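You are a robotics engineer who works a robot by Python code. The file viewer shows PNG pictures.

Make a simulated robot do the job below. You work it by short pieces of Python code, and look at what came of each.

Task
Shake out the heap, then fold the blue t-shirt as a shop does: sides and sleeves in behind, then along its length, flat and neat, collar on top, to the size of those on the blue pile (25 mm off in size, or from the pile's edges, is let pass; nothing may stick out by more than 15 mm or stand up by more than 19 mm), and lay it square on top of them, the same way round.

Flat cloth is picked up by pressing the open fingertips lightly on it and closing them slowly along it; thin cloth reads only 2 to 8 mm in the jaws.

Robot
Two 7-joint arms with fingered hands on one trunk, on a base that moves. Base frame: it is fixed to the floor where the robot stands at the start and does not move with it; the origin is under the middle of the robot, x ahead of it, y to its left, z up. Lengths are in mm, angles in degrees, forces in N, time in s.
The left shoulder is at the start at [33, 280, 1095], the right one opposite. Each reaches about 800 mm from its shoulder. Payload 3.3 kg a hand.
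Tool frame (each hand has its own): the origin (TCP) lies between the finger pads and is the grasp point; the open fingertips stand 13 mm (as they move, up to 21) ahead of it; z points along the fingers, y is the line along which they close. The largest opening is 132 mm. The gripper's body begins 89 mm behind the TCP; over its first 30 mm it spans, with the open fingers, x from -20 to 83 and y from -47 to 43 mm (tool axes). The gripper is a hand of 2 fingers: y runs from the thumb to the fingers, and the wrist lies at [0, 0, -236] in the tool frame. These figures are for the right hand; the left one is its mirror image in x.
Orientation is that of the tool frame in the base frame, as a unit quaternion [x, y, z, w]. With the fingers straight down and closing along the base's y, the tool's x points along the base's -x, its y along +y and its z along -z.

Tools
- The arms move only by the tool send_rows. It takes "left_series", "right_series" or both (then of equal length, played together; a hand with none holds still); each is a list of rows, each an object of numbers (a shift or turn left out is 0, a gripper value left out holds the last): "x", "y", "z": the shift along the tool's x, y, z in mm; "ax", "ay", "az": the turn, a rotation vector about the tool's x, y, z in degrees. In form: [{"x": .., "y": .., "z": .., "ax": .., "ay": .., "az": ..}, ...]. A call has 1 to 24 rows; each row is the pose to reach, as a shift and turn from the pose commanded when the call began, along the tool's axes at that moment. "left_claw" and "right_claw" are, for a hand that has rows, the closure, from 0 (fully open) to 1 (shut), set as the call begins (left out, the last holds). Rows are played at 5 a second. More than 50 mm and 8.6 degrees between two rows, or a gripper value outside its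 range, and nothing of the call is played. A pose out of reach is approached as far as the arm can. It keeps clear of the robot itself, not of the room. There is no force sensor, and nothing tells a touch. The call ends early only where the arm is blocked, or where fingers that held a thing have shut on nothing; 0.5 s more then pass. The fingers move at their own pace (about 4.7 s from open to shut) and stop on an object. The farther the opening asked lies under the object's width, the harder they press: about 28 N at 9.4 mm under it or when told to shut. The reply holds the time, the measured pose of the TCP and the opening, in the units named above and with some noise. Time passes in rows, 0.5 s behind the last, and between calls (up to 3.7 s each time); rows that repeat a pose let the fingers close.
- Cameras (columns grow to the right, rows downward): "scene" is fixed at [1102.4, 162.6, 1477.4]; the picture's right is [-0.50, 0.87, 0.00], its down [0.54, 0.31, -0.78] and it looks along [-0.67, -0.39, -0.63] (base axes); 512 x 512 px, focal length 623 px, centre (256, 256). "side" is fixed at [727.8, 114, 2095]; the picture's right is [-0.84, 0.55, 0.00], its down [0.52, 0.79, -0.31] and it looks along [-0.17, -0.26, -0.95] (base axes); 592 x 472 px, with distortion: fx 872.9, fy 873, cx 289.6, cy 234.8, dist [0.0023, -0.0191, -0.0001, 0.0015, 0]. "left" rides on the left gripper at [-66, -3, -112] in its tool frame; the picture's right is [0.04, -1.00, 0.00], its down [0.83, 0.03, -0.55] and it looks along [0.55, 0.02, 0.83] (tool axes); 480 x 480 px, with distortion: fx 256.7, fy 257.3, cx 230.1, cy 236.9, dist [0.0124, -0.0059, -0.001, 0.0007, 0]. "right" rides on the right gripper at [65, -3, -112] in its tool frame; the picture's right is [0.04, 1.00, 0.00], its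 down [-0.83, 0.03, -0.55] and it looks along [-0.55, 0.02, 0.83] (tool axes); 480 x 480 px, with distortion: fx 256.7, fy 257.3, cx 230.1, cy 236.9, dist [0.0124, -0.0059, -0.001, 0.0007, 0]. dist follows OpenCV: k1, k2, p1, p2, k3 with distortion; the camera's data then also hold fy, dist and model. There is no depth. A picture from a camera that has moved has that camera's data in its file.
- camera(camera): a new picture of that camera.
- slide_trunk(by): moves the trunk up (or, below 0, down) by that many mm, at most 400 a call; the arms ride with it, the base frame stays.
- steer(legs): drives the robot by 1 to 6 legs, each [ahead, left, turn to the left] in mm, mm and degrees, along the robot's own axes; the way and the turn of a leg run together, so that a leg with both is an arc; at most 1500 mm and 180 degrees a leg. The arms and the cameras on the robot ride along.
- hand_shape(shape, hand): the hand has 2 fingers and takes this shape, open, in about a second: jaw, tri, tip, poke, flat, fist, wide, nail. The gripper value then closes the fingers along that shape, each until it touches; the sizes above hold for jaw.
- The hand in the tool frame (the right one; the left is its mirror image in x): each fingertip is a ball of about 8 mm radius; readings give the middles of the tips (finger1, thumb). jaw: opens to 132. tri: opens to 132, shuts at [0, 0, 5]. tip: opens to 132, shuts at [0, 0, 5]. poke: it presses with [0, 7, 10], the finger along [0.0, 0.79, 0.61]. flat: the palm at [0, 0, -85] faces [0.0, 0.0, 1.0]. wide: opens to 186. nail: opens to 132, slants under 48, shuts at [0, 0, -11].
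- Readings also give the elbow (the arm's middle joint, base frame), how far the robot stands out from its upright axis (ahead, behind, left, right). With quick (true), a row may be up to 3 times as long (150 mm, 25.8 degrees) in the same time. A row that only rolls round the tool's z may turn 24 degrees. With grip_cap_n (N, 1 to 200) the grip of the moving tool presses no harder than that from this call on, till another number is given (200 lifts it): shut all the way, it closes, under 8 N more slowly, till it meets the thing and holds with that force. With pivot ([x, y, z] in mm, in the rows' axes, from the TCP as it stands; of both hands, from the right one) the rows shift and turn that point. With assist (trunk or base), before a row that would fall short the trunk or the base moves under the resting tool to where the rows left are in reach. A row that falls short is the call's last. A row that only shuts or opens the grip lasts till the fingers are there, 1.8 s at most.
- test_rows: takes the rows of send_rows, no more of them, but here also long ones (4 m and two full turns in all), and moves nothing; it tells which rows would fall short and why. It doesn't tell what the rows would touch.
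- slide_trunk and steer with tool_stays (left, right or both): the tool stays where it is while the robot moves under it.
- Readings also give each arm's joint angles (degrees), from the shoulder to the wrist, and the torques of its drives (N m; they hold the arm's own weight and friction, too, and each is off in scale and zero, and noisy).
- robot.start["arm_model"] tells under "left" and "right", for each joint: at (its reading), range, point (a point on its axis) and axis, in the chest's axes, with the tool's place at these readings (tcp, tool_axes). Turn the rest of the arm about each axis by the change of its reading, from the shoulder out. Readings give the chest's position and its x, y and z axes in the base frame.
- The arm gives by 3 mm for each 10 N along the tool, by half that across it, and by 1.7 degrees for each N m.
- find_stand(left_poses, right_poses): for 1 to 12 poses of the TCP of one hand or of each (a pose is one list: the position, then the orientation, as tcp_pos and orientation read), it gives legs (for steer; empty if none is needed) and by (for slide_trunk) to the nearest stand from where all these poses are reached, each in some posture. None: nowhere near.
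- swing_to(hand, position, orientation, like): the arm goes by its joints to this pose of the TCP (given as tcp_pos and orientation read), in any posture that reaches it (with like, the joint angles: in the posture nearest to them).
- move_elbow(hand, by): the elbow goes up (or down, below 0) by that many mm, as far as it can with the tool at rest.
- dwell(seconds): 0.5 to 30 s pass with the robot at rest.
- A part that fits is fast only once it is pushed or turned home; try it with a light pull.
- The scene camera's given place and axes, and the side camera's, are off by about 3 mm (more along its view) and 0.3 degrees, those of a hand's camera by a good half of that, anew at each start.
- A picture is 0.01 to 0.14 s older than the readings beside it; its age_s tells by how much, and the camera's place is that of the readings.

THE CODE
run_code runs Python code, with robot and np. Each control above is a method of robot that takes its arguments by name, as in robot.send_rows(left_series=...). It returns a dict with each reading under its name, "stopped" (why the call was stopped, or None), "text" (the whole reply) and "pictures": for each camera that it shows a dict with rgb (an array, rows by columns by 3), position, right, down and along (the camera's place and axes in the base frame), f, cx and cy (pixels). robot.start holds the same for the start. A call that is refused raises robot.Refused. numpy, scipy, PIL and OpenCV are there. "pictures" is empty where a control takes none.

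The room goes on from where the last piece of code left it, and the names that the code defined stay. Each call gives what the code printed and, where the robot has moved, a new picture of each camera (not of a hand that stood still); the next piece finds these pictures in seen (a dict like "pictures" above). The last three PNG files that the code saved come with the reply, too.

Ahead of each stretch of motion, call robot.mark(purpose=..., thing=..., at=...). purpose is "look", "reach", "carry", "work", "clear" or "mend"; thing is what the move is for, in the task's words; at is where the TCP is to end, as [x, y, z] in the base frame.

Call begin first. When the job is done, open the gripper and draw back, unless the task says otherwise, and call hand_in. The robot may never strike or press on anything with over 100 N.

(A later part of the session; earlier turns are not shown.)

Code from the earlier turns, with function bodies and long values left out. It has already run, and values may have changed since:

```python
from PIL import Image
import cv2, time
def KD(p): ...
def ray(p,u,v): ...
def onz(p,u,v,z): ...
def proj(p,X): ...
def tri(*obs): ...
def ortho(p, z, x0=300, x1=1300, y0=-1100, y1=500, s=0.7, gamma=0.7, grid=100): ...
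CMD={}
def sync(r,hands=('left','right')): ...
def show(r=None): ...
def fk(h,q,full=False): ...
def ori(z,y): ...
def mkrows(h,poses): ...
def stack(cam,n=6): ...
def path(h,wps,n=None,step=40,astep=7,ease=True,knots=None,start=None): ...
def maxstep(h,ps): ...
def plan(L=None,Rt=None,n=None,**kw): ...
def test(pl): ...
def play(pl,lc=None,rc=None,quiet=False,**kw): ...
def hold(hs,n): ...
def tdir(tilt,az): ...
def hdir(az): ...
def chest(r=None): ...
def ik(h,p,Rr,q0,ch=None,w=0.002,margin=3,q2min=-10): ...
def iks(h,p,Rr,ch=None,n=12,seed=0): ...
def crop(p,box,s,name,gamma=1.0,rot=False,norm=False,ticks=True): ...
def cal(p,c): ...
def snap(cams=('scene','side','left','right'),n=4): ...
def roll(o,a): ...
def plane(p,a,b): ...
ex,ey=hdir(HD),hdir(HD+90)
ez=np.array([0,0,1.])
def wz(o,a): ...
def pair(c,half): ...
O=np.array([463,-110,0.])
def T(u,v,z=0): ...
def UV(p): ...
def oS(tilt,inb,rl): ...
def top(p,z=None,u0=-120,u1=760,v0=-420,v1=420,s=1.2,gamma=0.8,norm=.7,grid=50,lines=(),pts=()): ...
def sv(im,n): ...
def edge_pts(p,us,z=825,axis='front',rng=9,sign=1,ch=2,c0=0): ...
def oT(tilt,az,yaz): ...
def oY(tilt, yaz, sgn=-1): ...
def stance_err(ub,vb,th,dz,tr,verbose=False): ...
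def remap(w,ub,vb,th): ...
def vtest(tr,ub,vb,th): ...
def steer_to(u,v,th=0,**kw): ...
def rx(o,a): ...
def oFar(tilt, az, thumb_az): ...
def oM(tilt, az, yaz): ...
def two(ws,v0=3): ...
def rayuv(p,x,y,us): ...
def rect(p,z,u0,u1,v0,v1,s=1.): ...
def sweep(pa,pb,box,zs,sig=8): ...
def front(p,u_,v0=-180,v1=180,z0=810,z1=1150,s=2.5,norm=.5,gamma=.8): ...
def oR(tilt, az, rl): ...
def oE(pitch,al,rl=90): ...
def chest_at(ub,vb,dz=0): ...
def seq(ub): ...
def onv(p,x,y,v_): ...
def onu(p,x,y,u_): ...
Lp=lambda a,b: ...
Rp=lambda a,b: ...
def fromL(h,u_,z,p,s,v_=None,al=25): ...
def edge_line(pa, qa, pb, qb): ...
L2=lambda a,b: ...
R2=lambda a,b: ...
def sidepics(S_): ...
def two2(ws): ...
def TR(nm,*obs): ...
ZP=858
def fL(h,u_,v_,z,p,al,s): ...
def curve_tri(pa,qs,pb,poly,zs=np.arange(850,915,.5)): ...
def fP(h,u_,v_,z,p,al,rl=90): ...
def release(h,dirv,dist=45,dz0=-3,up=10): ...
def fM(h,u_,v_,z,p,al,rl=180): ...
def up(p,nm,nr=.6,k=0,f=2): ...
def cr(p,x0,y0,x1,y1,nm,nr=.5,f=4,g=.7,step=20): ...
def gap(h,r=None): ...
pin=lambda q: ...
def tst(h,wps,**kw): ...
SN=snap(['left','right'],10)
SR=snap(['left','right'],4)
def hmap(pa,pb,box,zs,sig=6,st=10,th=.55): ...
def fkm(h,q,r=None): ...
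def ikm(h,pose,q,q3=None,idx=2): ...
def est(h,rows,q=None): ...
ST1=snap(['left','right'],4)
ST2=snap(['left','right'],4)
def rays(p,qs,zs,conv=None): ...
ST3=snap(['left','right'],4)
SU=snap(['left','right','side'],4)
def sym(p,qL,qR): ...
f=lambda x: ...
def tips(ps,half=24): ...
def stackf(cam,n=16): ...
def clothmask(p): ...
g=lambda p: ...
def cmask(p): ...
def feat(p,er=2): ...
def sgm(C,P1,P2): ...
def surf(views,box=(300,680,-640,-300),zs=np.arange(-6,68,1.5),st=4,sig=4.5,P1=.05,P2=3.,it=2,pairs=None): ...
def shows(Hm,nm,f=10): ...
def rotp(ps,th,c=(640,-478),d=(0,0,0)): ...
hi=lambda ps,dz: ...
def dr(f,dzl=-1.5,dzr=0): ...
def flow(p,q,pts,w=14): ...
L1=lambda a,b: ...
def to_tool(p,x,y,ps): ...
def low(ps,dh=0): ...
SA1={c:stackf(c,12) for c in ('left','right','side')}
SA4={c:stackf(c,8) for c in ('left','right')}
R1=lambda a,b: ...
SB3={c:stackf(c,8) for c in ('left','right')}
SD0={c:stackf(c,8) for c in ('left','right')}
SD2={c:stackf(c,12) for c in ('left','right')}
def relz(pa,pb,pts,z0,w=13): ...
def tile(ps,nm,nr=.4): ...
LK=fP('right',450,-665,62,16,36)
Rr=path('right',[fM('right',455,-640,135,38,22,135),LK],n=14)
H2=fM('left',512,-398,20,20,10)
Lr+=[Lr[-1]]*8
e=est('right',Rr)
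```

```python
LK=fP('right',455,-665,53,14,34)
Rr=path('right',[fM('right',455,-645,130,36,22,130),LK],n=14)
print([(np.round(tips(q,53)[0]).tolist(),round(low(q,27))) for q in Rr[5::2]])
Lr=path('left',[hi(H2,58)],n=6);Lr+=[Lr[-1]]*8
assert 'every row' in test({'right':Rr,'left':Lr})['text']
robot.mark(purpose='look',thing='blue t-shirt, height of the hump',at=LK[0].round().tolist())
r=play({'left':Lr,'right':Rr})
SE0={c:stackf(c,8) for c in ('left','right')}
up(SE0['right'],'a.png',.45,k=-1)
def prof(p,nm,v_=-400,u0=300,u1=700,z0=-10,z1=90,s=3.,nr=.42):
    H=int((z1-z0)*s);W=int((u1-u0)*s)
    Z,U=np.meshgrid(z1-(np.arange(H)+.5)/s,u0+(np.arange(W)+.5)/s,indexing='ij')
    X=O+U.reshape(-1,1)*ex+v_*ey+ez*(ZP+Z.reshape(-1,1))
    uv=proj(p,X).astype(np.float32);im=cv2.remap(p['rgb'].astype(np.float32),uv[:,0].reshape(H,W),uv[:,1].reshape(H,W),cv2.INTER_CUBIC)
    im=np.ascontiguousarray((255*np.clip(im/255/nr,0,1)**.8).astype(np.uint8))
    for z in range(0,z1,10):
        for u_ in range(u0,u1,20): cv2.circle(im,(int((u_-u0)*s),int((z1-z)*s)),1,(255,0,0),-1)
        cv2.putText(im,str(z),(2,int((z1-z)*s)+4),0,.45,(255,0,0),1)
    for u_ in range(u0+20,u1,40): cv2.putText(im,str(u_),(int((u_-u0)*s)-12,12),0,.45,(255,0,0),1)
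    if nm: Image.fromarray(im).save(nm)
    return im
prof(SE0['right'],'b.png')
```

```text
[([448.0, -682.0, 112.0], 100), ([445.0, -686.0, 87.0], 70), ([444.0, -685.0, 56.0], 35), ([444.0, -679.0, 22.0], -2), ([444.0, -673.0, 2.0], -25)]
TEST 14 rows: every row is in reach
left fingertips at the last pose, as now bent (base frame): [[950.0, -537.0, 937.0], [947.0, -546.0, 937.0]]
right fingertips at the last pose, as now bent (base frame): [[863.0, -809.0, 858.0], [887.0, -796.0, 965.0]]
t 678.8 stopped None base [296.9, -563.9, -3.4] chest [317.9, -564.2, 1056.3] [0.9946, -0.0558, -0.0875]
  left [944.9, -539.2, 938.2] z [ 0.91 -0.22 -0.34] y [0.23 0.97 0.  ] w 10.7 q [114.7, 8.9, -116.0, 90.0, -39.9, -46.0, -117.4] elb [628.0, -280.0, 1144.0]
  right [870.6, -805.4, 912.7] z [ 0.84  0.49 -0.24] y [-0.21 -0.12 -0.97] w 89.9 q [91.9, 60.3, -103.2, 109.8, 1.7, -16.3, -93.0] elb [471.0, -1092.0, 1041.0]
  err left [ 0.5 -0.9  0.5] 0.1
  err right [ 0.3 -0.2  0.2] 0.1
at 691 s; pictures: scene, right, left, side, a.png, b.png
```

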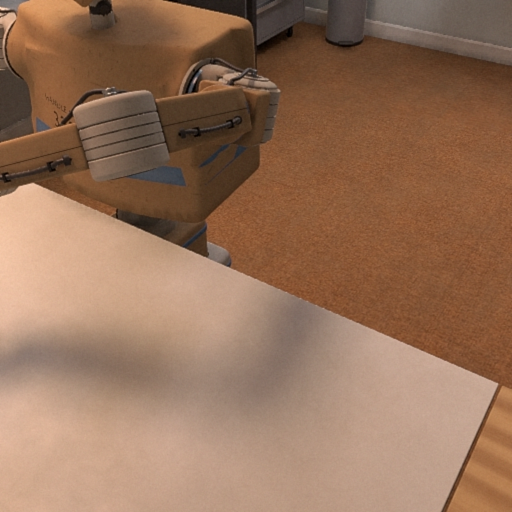

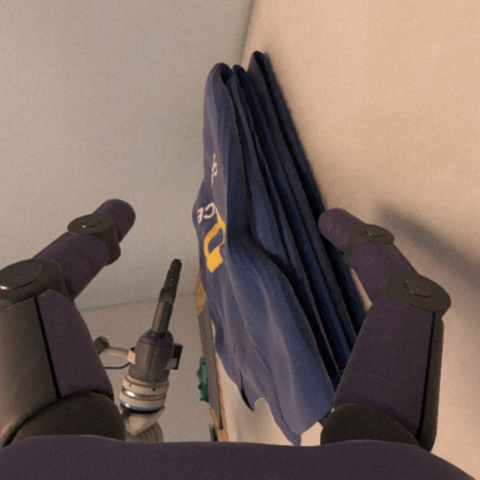

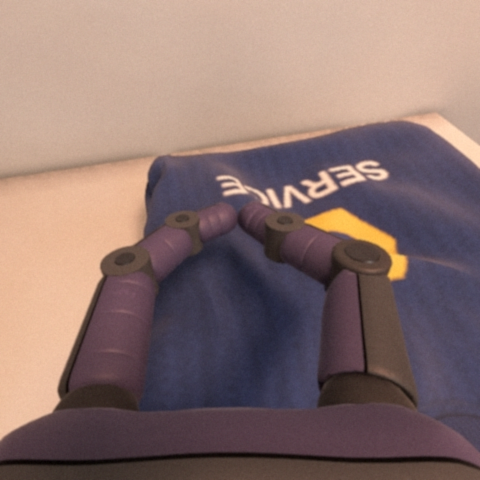

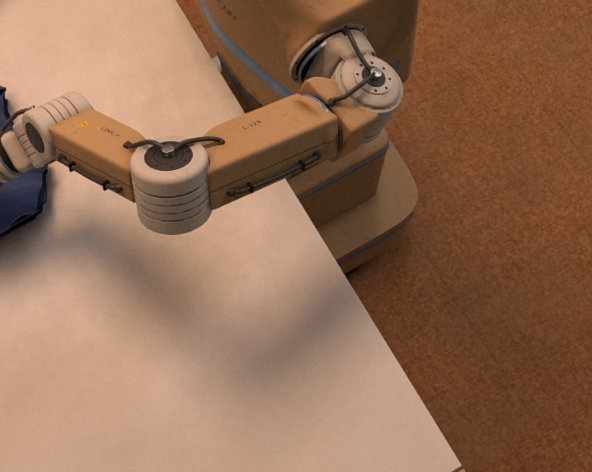

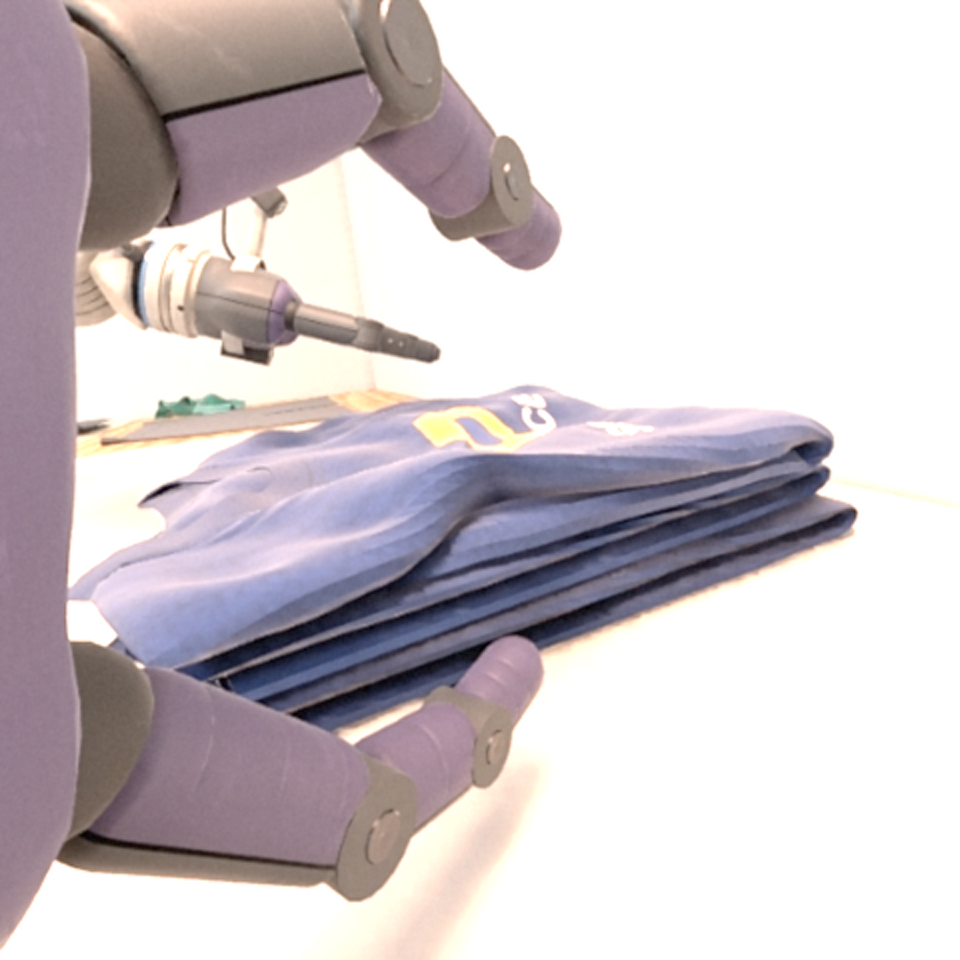

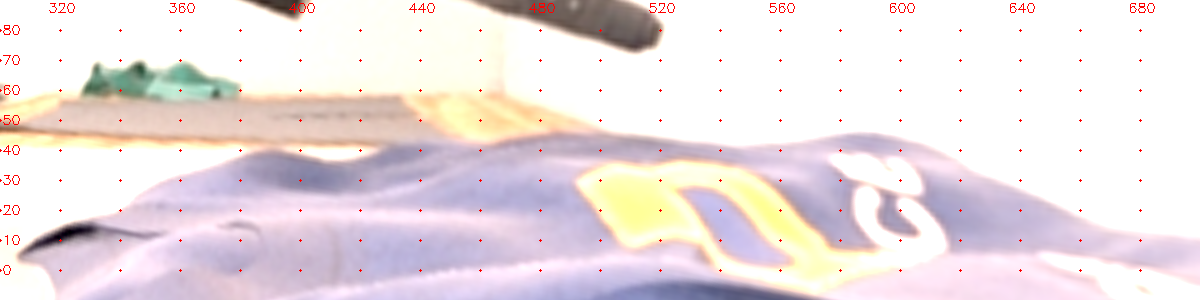

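```python
H2=fM('left',506,-402,22,20,10);H3=fM('left',594,-382,22,20,10)
def pat(H,start,up_=46,via=()):
    a=path('left',list(via)+[hi(H,up_)],start=start,step=30,ease=False) if np.linalg.norm(start[0]-hi(H,up_)[0])>15 else []
    return a+[hi(H,d) for d in (30,16,7,2,0,0,3,14,30,up_)]
Lr=pat(H2,CMD['left']);Lr+=pat(H3,Lr[-1]);Lr+=[hi(H3,56)]
print(len(Lr),maxstep('left',Lr));assert 'every row' in test({'left':Lr[:24]})['text']
robot.mark(purpose='work',thing='blue t-shirt, pat the hump flat',at=H3[0].round().tolist())
r=play({'left':Lr})
SE1={c:stackf(c,8) for c in ('left','right')}
Image.fromarray(np.vstack([prof(SE0['right'],None),prof(SE1['right'],None)])).save('a.png');up(SE1['left'],'b.png',.55)
```

```text
25 (np.float64(26.981475126464083), np.float64(6.6079085342295345e-15))
TEST 24 rows: every row is in reach
left fingertips at the last pose, as now bent (base frame): [[1032.0, -523.0, 927.0], [1026.0, -542.0, 928.0]]
t 699.2 stopped None base [296.9, -563.9, -3.4] chest [318.1, -564.2, 1056.3] [0.9946, -0.0558, -0.0878]
  left [1027.5, -527.7, 937.7] z [ 0.91 -0.22 -0.34] y [0.23 0.97 0.  ] w 2.3 q [110.6, 4.9, -121.9, 65.5, -25.0, -30.1, -130.5] elb [634.0, -299.0, 1121.0]
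  right [870.6, -805.5, 912.6] z [ 0.84  0.49 -0.24] y [-0.21 -0.12 -0.97] w 89.9 q [91.9, 60.4, -103.2, 109.9, 1.7, -16.3, -93.0] elb [471.0, -1092.0, 1041.0]
  err left [ 0.2 -0.3 -0. ] 0.1
at 699 s; pictures: scene, left, side, a.png, b.png
```

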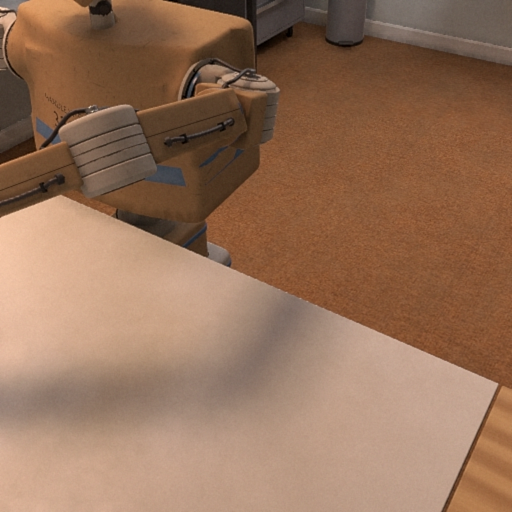

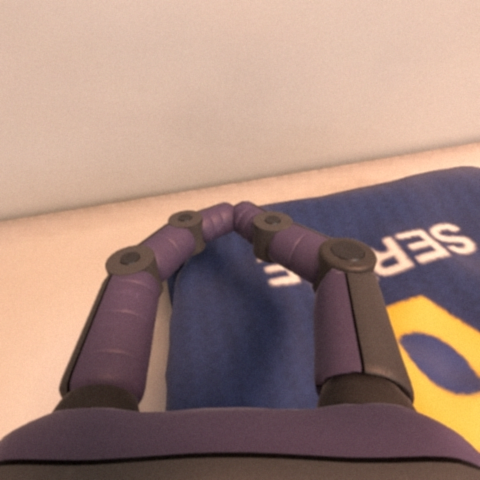

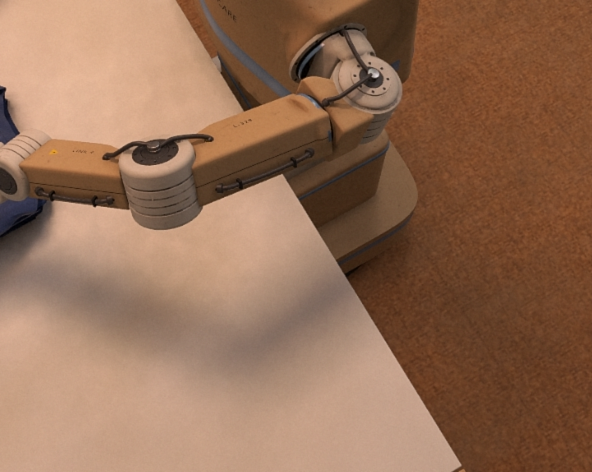

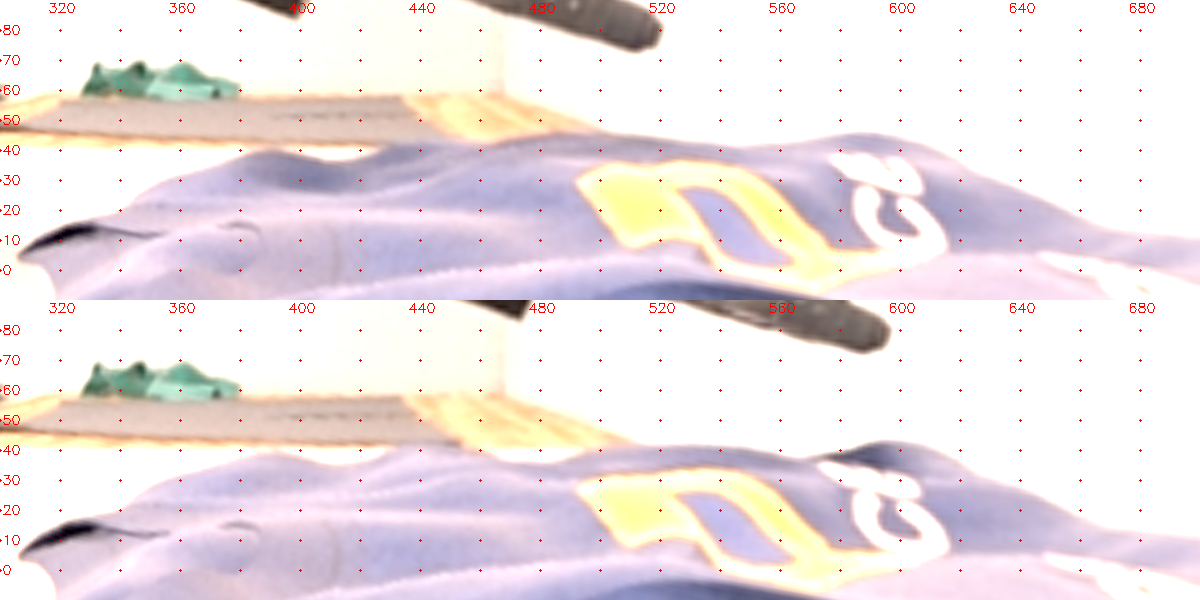

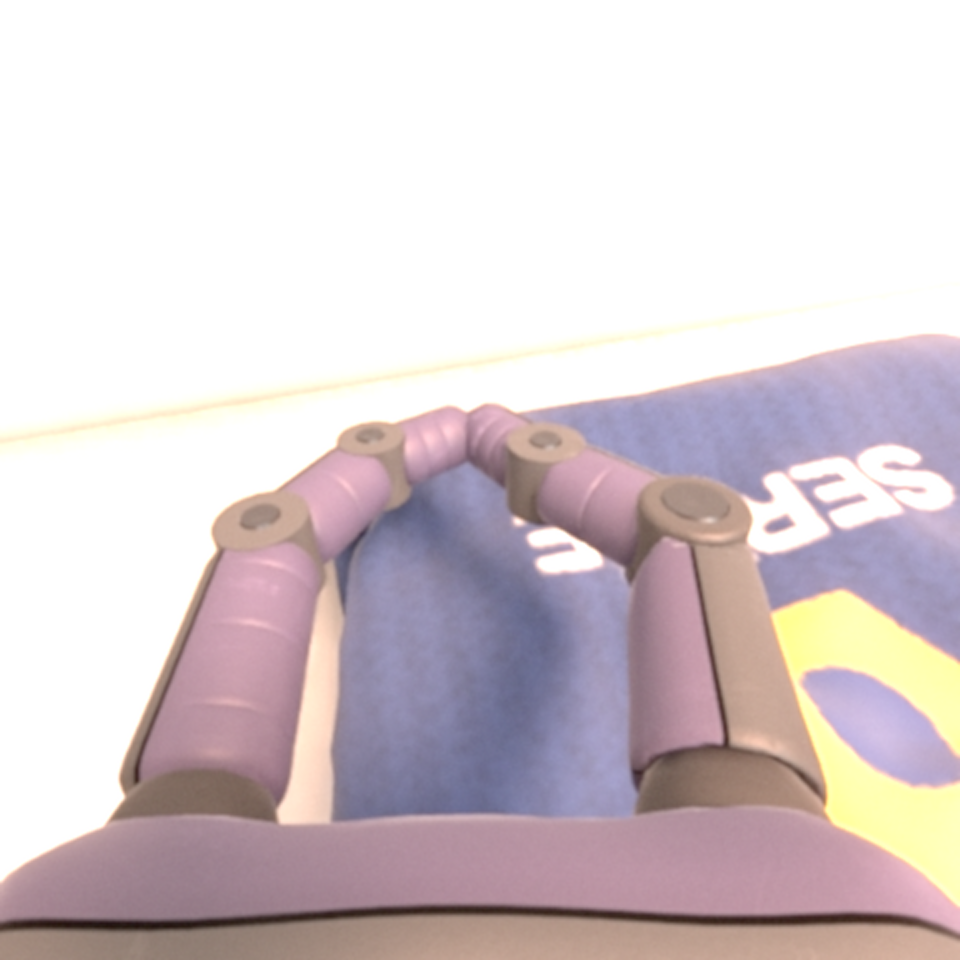

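```python
SE1['right']=stackf('right',16)
Image.fromarray(np.vstack([prof(SE1['right'],None,v_=-606,z0=-45,z1=60),prof(SE1['right'],None,v_=-620,z0=-45,z1=60)])).save('a.png')
rot=dict(rgb=np.ascontiguousarray(np.rot90(SE1['right']['rgb'],-1)))
cr(rot,330,180,450,300,'b.png',nr=.4,f=8,step=10,g=.7)
cr(rot,30,200,230,380,'c.png',nr=.4,f=5,step=10,g=.7)
```

```text
at 699 s; pictures: a.png, b.png, c.png
```

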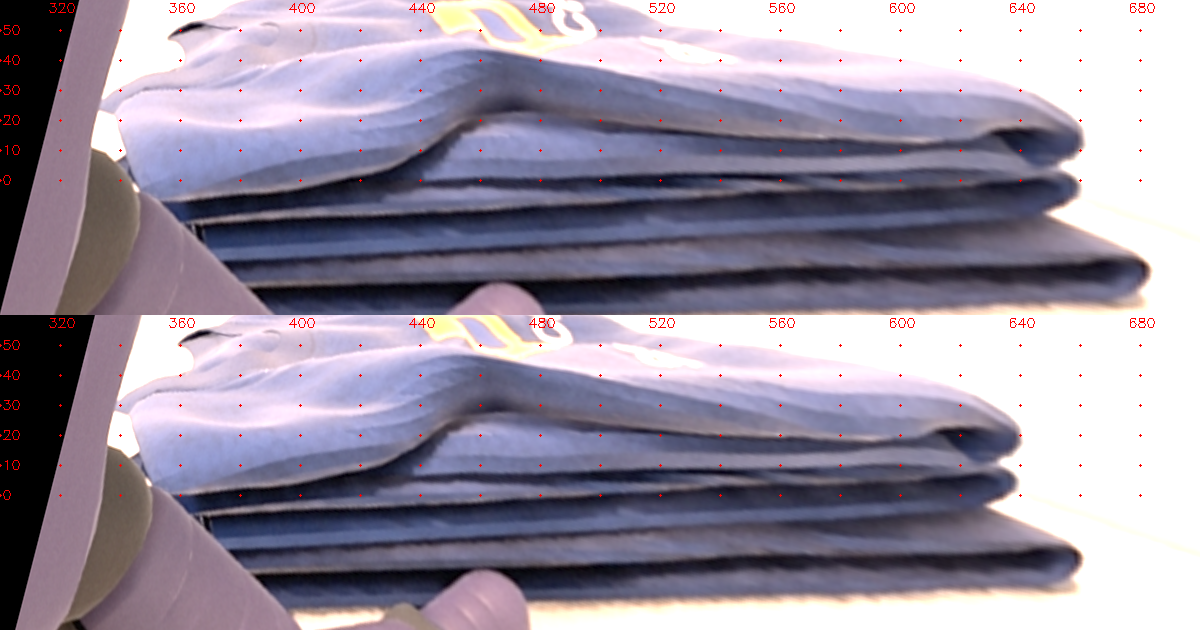

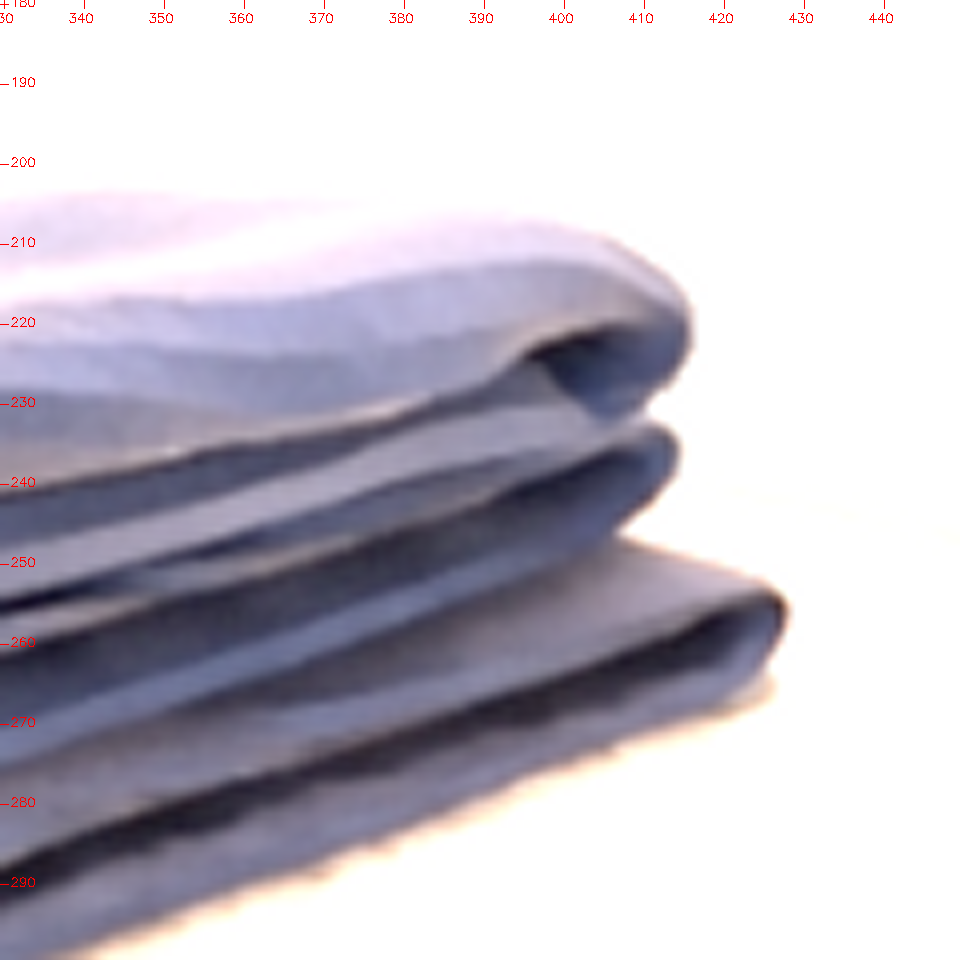

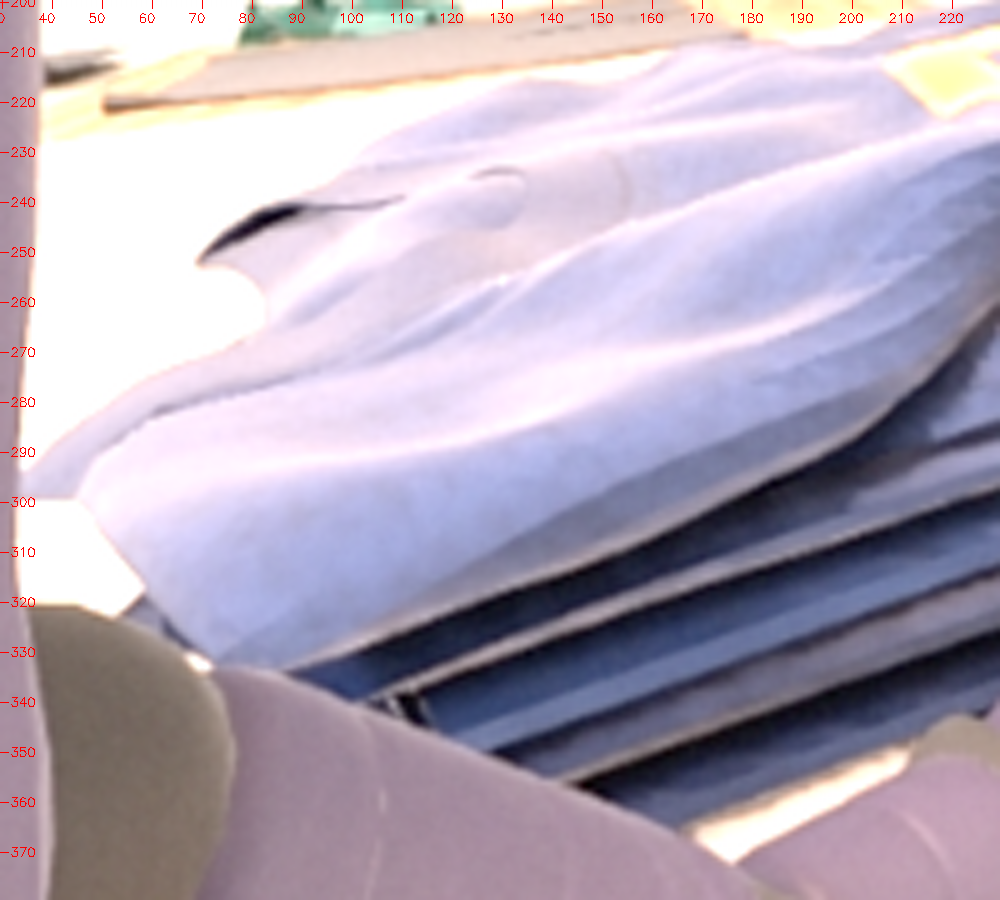

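```python
def attip(h,u_,v_,z,p,al,rl,half):
    ps=fM(h,u_,v_,z,p,al,rl);return (ps[0]-ps[1].apply([0,half,0]),ps[1])
K=attip('right',464,-594,25,40,20,160,53);print(tips(K,53))
VL=fM('left',460,-375,165,56,10);VR=fM('right',460,-575,165,56,8)
Rr=path('right',[fP('right',457,-655,112,22,32,105),hi(K,50)],n=11)
print([(np.round(tips(q,53)[0]).tolist(),round(low(q,27))) for q in Rr])
Rr+=[hi(K,d) for d in (32,17,7,2,0,0,3,14,32)]
Rr+=path('right',[VR],start=Rr[-1],n=7)
Lr=path('left',[VL],n=14);Lr+=[Lr[-1]]*(len(Rr)-14)
print(len(Rr),maxstep('right',Rr))
r=test({'left':Lr[:24],'right':Rr[:24]});print(min(x[1][2] for x in est('right',Rr)))
```

```text
[[464.0, -594.0, 25.0], [451.8, -492.4, 52.8]]
[([444.0, -674.0, 16.0], -10), ([446.0, -676.0, 45.0], 20), ([447.0, -677.0, 65.0], 41), ([450.0, -676.0, 67.0], 46), ([452.0, -671.0, 70.0], 51), ([454.0, -662.0, 73.0], 56), ([457.0, -651.0, 76.0], 61), ([459.0, -637.0, 77.0], 65), ([461.0, -619.0, 77.0], 66), ([463.0, -603.0, 76.0], 65), ([464.0, -594.0, 75.0], 64)]
27 (np.float64(27.805716646176144), np.float64(7.366116837847288))
TEST 24 rows: every row is in reach
left fingertips at the last pose, as now bent (base frame): [[898.0, -511.0, 1025.0], [895.0, -521.0, 1026.0]]
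right fingertips at the last pose, as now bent (base frame): [[890.0, -754.0, 979.0], [883.0, -645.0, 991.0]]
1050.0
at 699 s; pictures: scene, side
```

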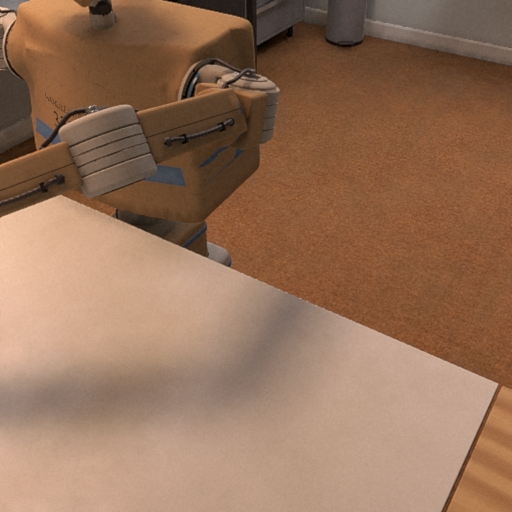

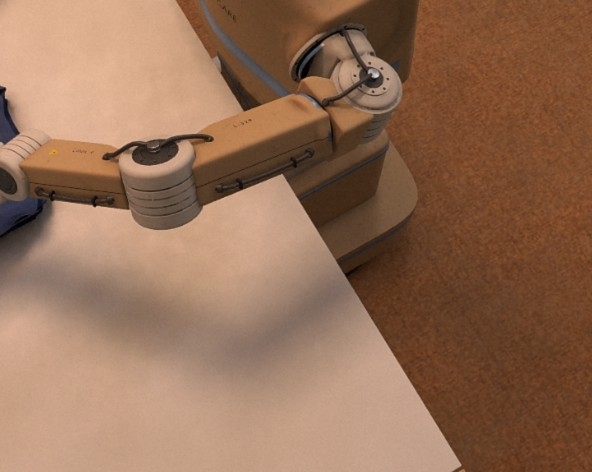

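```python
Rr=Rr[:20]+path('right',[fM('right',458,-558,105,47,14,172)],start=Rr[19],n=3,ease=False)
Lr=path('left',[fM('left',462,-378,105,46,10)],n=18);Lr+=[Lr[-1]]*(len(Rr)-18)
assert 'every row' in test({'left':Lr,'right':Rr})['text']
robot.mark(purpose='work',thing='blue t-shirt, pat the right edge flat',at=K[0].round().tolist())
r=play({'left':Lr,'right':Rr},lc=0.15,quiet=True)
SF0={c:stackf(c,12) for c in ('left','right')}
pl=plan(L=[VL],Rt=[VR],n=6)
robot.mark(purpose='clear',thing='blue t-shirt',at=VR[0].round().tolist())
r=play(pl,rc=0.15)
SF1={c:stackf(c,20) for c in ('left','right')}
sv(top(SF1['left'],z=ZP+22,u0=280,u1=700,v0=-660,v1=-280,s=2.3,norm=.6,lines=(-346,-617)),'a.png')
sv(top(SF1['right'],z=ZP+22,u0=280,u1=700,v0=-660,v1=-280,s=2.3,norm=.6,lines=(-346,-617)),'b.png')
Hm=surf([SF1['left'],SF1['right'],SF0['left'],SF0['right']],zs=np.arange(6,60,1.5));shows(Hm,'c.png')
```

```text
TEST 23 rows: every row is in reach
left fingertips at the last pose, as now bent (base frame): [[900.0, -514.0, 965.0], [897.0, -524.0, 966.0]]
right fingertips at the last pose, as now bent (base frame): [[890.0, -750.0, 958.0], [881.0, -641.0, 969.0]]
t 706.5 stopped None base [296.9, -563.9, -3.4] chest [318.1, -563.1, 1057.6] [0.9946, -0.0559, -0.0871]
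  left [896.6, -512.9, 1028.0] z [ 0.54 -0.13 -0.83] y [ 0.24  0.97 -0.  ] w 114.0 q [132.9, -2.6, -110.3, 53.3, -70.8, 18.8, -130.2] elb [580.0, -336.0, 1228.0]
  right [884.4, -713.4, 1026.7] z [ 0.56  0.05 -0.83] y [ 0.08 -1.   -0.01] w 109.9 q [134.7, 3.7, -112.5, 61.8, -68.9, 17.9, -125.8] elb [548.0, -849.0, 1236.0]
  err left [ 0.8 -0.4  0.9] 0.1
  err right [ 1.2 -0.4 -0.4] 0.4
pct 5,25,50,75,90,95,98,99.5 [-8.3 16.5 25.3 32.1 37.2 39.3 41.5 43.3]
at 707 s; pictures: scene, right, left, side, a.png, b.png, c.png
```

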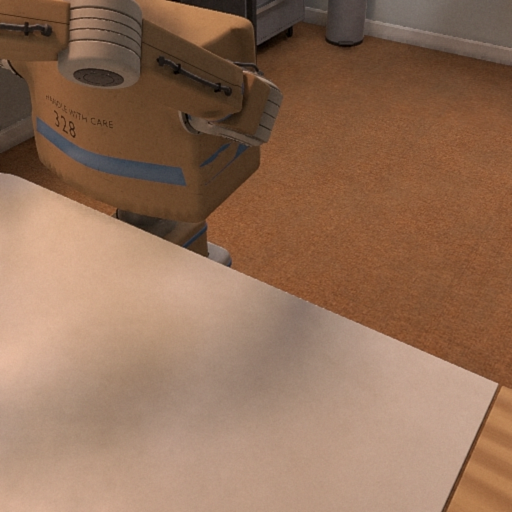

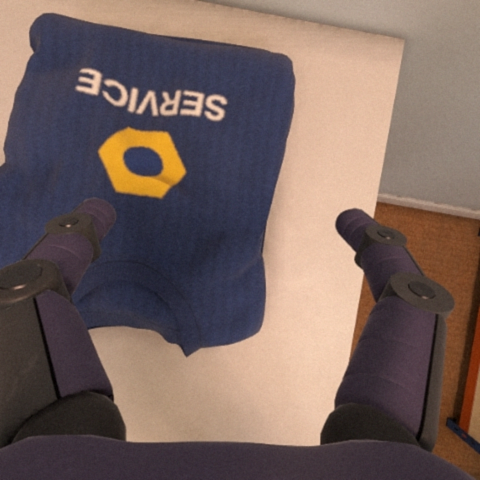

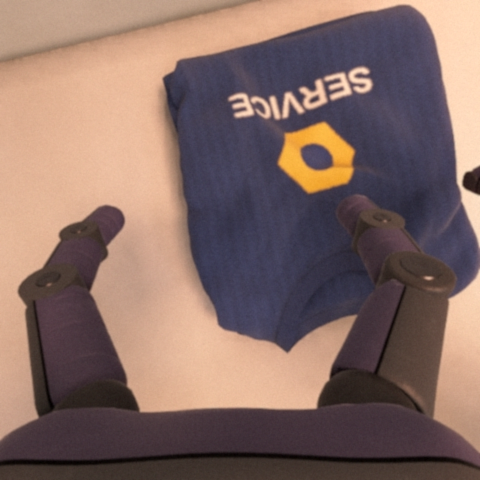

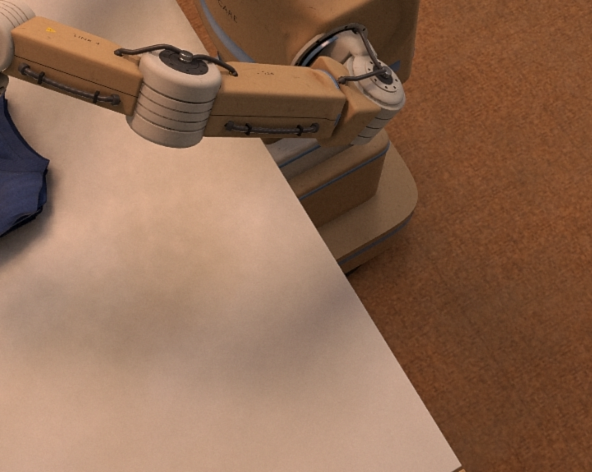

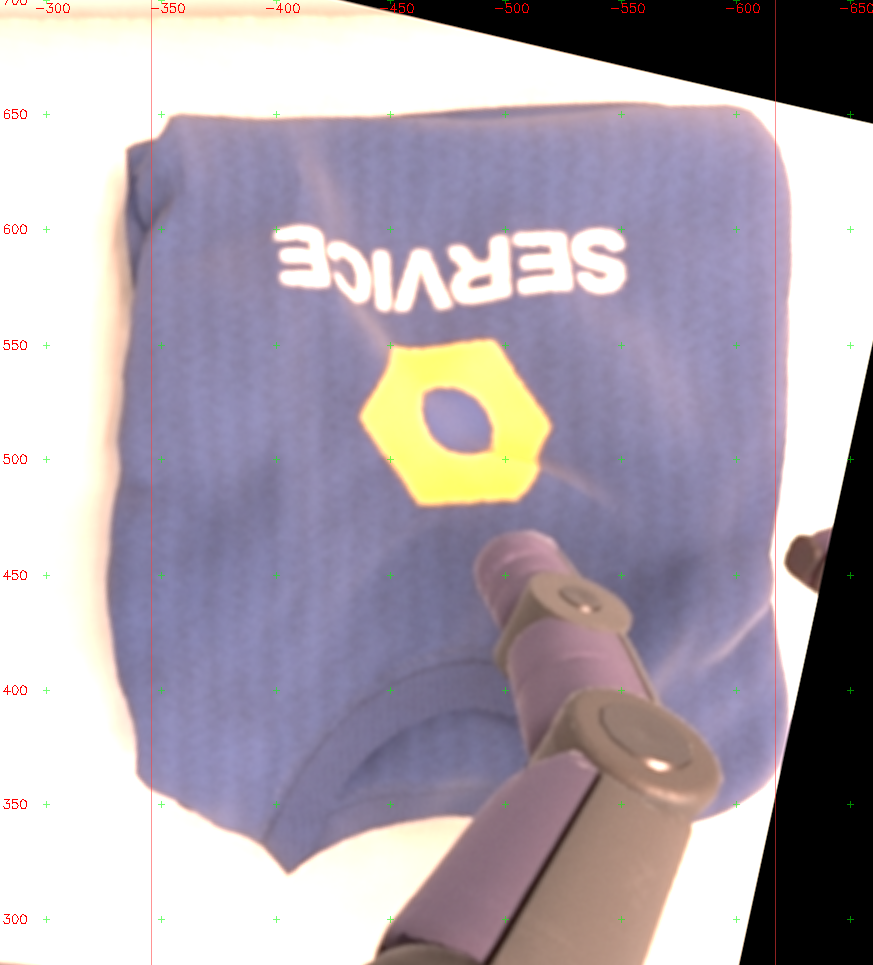

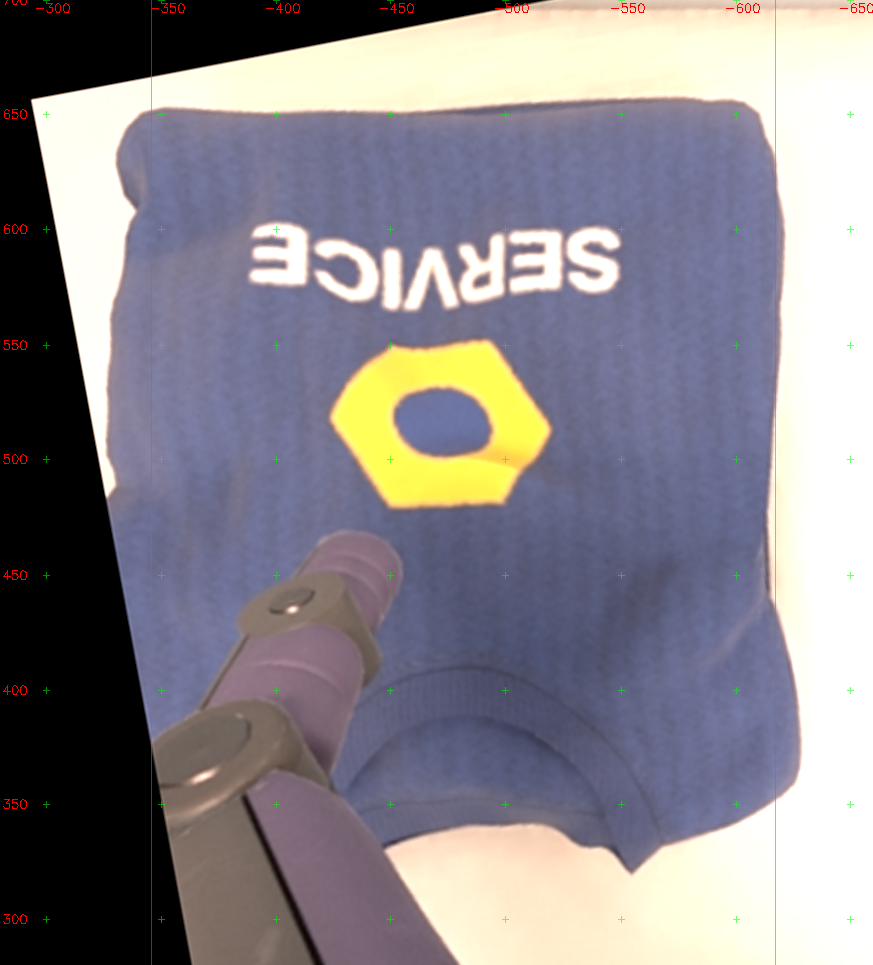

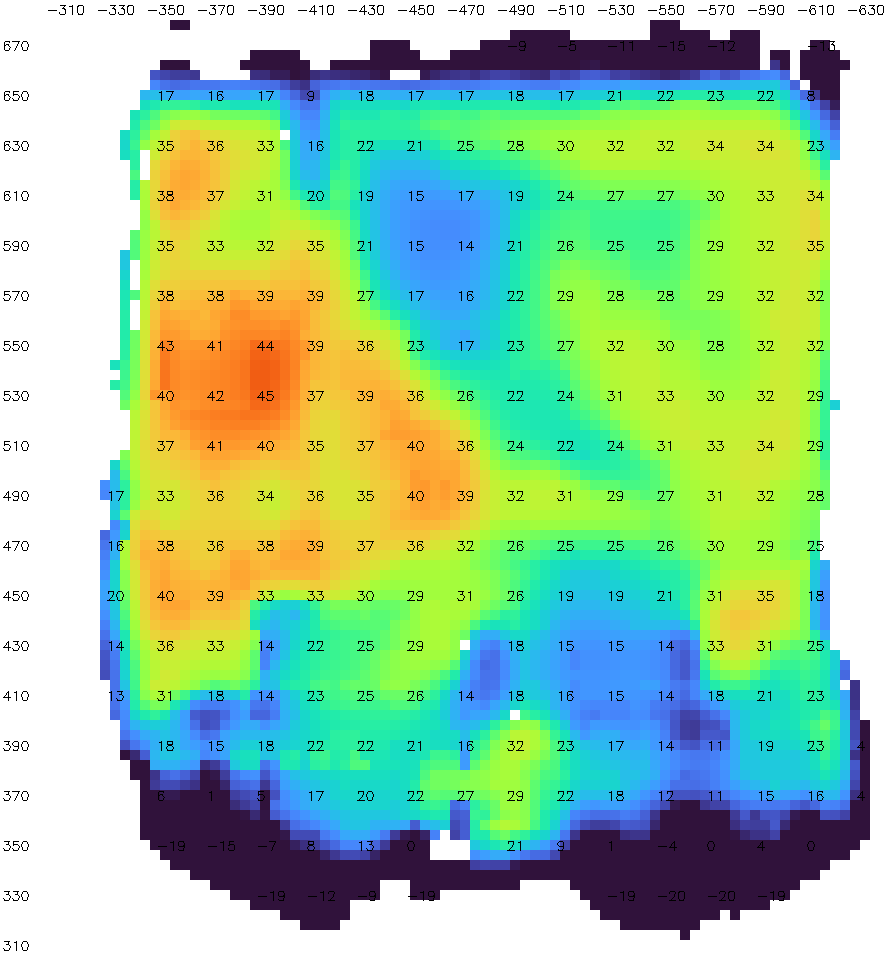

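```python
cands=[]
for k,v in list(globals().items()):
    if isinstance(v,dict):
        for c in ('left','right'):
            p=v.get(c)
            if isinstance(p,dict) and 'rgb' in p and 'position' in p and k!='seen':
                try:
                    q=proj(p,np.array([T(u_,v_,ZP) for u_ in (380,650) for v_ in (-345,-605)]));d=(T(500,-475,ZP)-p['position'])@np.array(p['along'])
                    if d>0 and ((q>5)&(q<475)).all(1).sum()>=3: cands.append((k,c,(UV(np.array(p['position']))-[0,0,ZP]).round()))
                except Exception as e: pass
print([(k,c,x.tolist()) for k,c,x in cands])
```

```text
[('S0', 'right', [-238.0, -107.0, 340.0]), ('S1', 'right', [484.0, -575.0, 227.0]), ('S3', 'right', [-36.0, -366.0, 340.0]), ('S5', 'left', [168.0, -15.0, 528.0]), ('S12', 'left', [114.0, 98.0, 713.0]), ('S22', 'left', [329.0, -166.0, 108.0]), ('S23', 'left', [393.0, -157.0, 23.0]), ('S24', 'left', [411.0, -150.0, 25.0]), ('S31', 'left', [258.0, 243.0, 246.0]), ('S35', 'left', [258.0, 236.0, 266.0]), ('S37', 'left', [277.0, 226.0, 260.0]), ('S42', 'left', [-140.0, 225.0, 14.0]), ('S43', 'left', [-70.0, 201.0, 11.0]), ('S44', 'left', [-53.0, 199.0, 55.0]), ('S45', 'left', [-58.0, 202.0, 41.0]), ('S46', 'left', [-8.0, 198.0, 144.0]), ('S47', 'left', [169.0, 203.0, 354.0]), ('S50', 'left', [433.0, -266.0, 219.0]), ('S50', 'right', [439.0, -681.0, 218.0]), ('S51', 'left', [337.0, -278.0, 107.0]), ('S51', 'right', [345.0, -681.0, 107.0]), ('S52', 'left', [256.0, -280.0, 129.0]), ('S52', 'right', [260.0, -677.0, 129.0]), ('S53', 'left', [398.0, -296.0, 277.0]), ('S53', 'right', [400.0, -655.0, 277.0]), ('S54', 'right', [271.0, -705.0, 96.0]), ('S55', 'right', [320.0, -686.0, 117.0]), ('S56', 'right', [368.0, -718.0, 182.0]), ('S57', 'right', [368.0, -718.0, 182.0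]), ('S58', 'right', [312.0, -692.0, 118.0]), ('S59', 'right', [350.0, -704.0, 191.0]), ('S60', 'right', [350.0, -704.0, 191.0]), ('S', 'right', [484.0, -575.0, 227.0]), ('SA', 'left', [268.0, -458.0, 227.0]), ('SB', 'left', [300.0, -369.0, 128.0]), ('SC', 'left', [308.0, -301.0, 143.0]), ('SD', 'left', [310.0, -279.0, 152.0]), ('SD', 'right', [313.0, -694.0, 119.0]), ('SE', 'left', [320.0, -294.0, 193.0]), ('SE', 'right', [310.0, -702.0, 131.0]), ('SF', 'right', [304.0, -711.0, 141.0]), ('SG', 'right', [312.0, -698.0, 118.0]), ('SH', 'right', [283.0, -681.0, 115.0]), ('SI', 'right', [252.0, -502.0, 224.0]), ('SJ', 'right', [356.0, -454.0, 147.0]), ('SN', 'right', [354.0, -424.0, 141.0]), ('ST1', 'right', [275.0, -559.0, 241.0]), ('ST2', 'left', [284.0, -271.0, 187.0]), ('ST2', 'right', [275.0, -559.0, 241.0]), ('ST3', 'left', [259.0, -254.0, 168.0]), ('ST3', 'right', [275.0, -558.0, 241.0]), ('SU', 'left', [276.0, -264.0, 118.0]), ('SU', 'right', [453.0, -515.0, 298.0]), ('SV', 'left', [446.0, -366.0, 303.0]), ('SV', 'right', [448.0, -567.0, 304.0]), ('SW', 'left', [446.0, -366.0, 303.0]), ('SW', 'right', [448.0, -567.0, 304.0]), ('SZ0', 'right', [484.0, -576.0, 267.0]), ('SZ', 'right', [484.0, -575.0, 227.0]), ('S3_', 'right', [484.0, -574.0, 227.0]), ('SZ1', 'left', [283.0, -217.0, 86.0]), ('SZ2', 'left', [402.0, -227.0, 95.0]), ('SZ3', 'left', [412.0, -241.0, 110.0]), ('SZ4', 'left', [400.0, -264.0, 117.0]), ('SA1', 'left', [455.0, -214.0, 112.0]), ('SA1', 'right', [431.0, -517.0, 237.0]), ('SA2', 'left', [468.0, -229.0, 105.0]), ('SA3', 'left', [474.0, -242.0, 116.0]), ('SA3', 'right', [431.0, -518.0, 236.0]), ('SA4', 'left', [472.0, -262.0, 118.0]), ('SA4', 'right', [431.0, -518.0, 236.0]), ('SB1', 'left', [472.0, -263.0, 119.0]), ('SB1', 'right', [456.0, -732.0, 125.0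]), ('SB2', 'right', [494.0, -689.0, 129.0]), ('SB3', 'left', [472.0, -263.0, 119.0]), ('SB3', 'right', [495.0, -680.0, 125.0]), ('SB4', 'left', [472.0, -263.0, 119.0]), ('SB4', 'right', [497.0, -706.0, 118.0]), ('SB5', 'left', [473.0, -256.0, 116.0]), ('SB5', 'right', [497.0, -710.0, 116.0]), ('SC1', 'left', [449.0, -387.0, 298.0]), ('SC1', 'right', [450.0, -569.0, 298.0]), ('SD0', 'right', [450.0, -569.0, 298.0]), ('SD1', 'right', [450.0, -569.0, 298.0]), ('SD2', 'right', [450.0, -569.0, 298.0]), ('SE0', 'right', [398.0, -782.0, 84.0]), ('SE1', 'right', [398.0, -782.0, 84.0]), ('SF0', 'left', [428.0, -375.0, 234.0]), ('SF0', 'right', [430.0, -571.0, 235.0]), ('SF1', 'left', [450.0, -377.0, 298.0]), ('SF1', 'right', [451.0, -574.0, 297.0])]
at 707 s; pictures: none, as the robot has not moved
```

```python
def prof2(p,v_,u0=360,u1=690,z0=-60,z1=50,su=3.,sz=4.,nr=.33,gm=.75):
    H=int((z1-z0)*sz);W=int((u1-u0)*su)
    Z,U=np.meshgrid(z1-(np.arange(H)+.5)/sz,u0+(np.arange(W)+.5)/su,indexing='ij')
    X=O+U.reshape(-1,1)*ex+v_*ey+ez*(ZP+Z.reshape(-1,1))
    uv=proj(p,X).astype(np.float32);im=cv2.remap(p['rgb'].astype(np.float32),uv[:,0].reshape(H,W),uv[:,1].reshape(H,W),cv2.INTER_CUBIC)
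    im=np.ascontiguousarray((255*np.clip(im/255/nr,0,1)**gm).astype(np.uint8))
    for z in range(z0+10,z1,10):
        for u_ in range(u0,u1,20): cv2.circle(im,(int((u_-u0)*su),int((z1-z)*sz)),1,(255,0,0),-1)
        cv2.putText(im,str(z),(2,int((z1-z)*sz)+4),0,.45,(255,0,0),1)
    for u_ in range(u0+20,u1,40): cv2.putText(im,str(u_),(int((u_-u0)*su)-12,12),0,.45,(255,0,0),1)
    return im
Image.fromarray(np.vstack([prof2(SE1['right'],-612),prof2(SB3['right'],-612)])).save('a.png')
Image.fromarray(np.vstack([prof2(SA1['left'],-343,nr=.4),prof2(SA4['left'],-343,nr=.4)])).save('b.png')
for p in (SE1['right'],SB3['right'],SA1['left'],SA4['left']): print((UV(np.array(p['position']))-[0,0,ZP]).round(1))
```

```text
[ 398.4 -782.1   83.7]
[ 494.7 -680.4  125. ]
[ 454.5 -213.9  112.3]
[ 472.1 -262.1  118.4]
at 707 s; pictures: a.png, b.png
```

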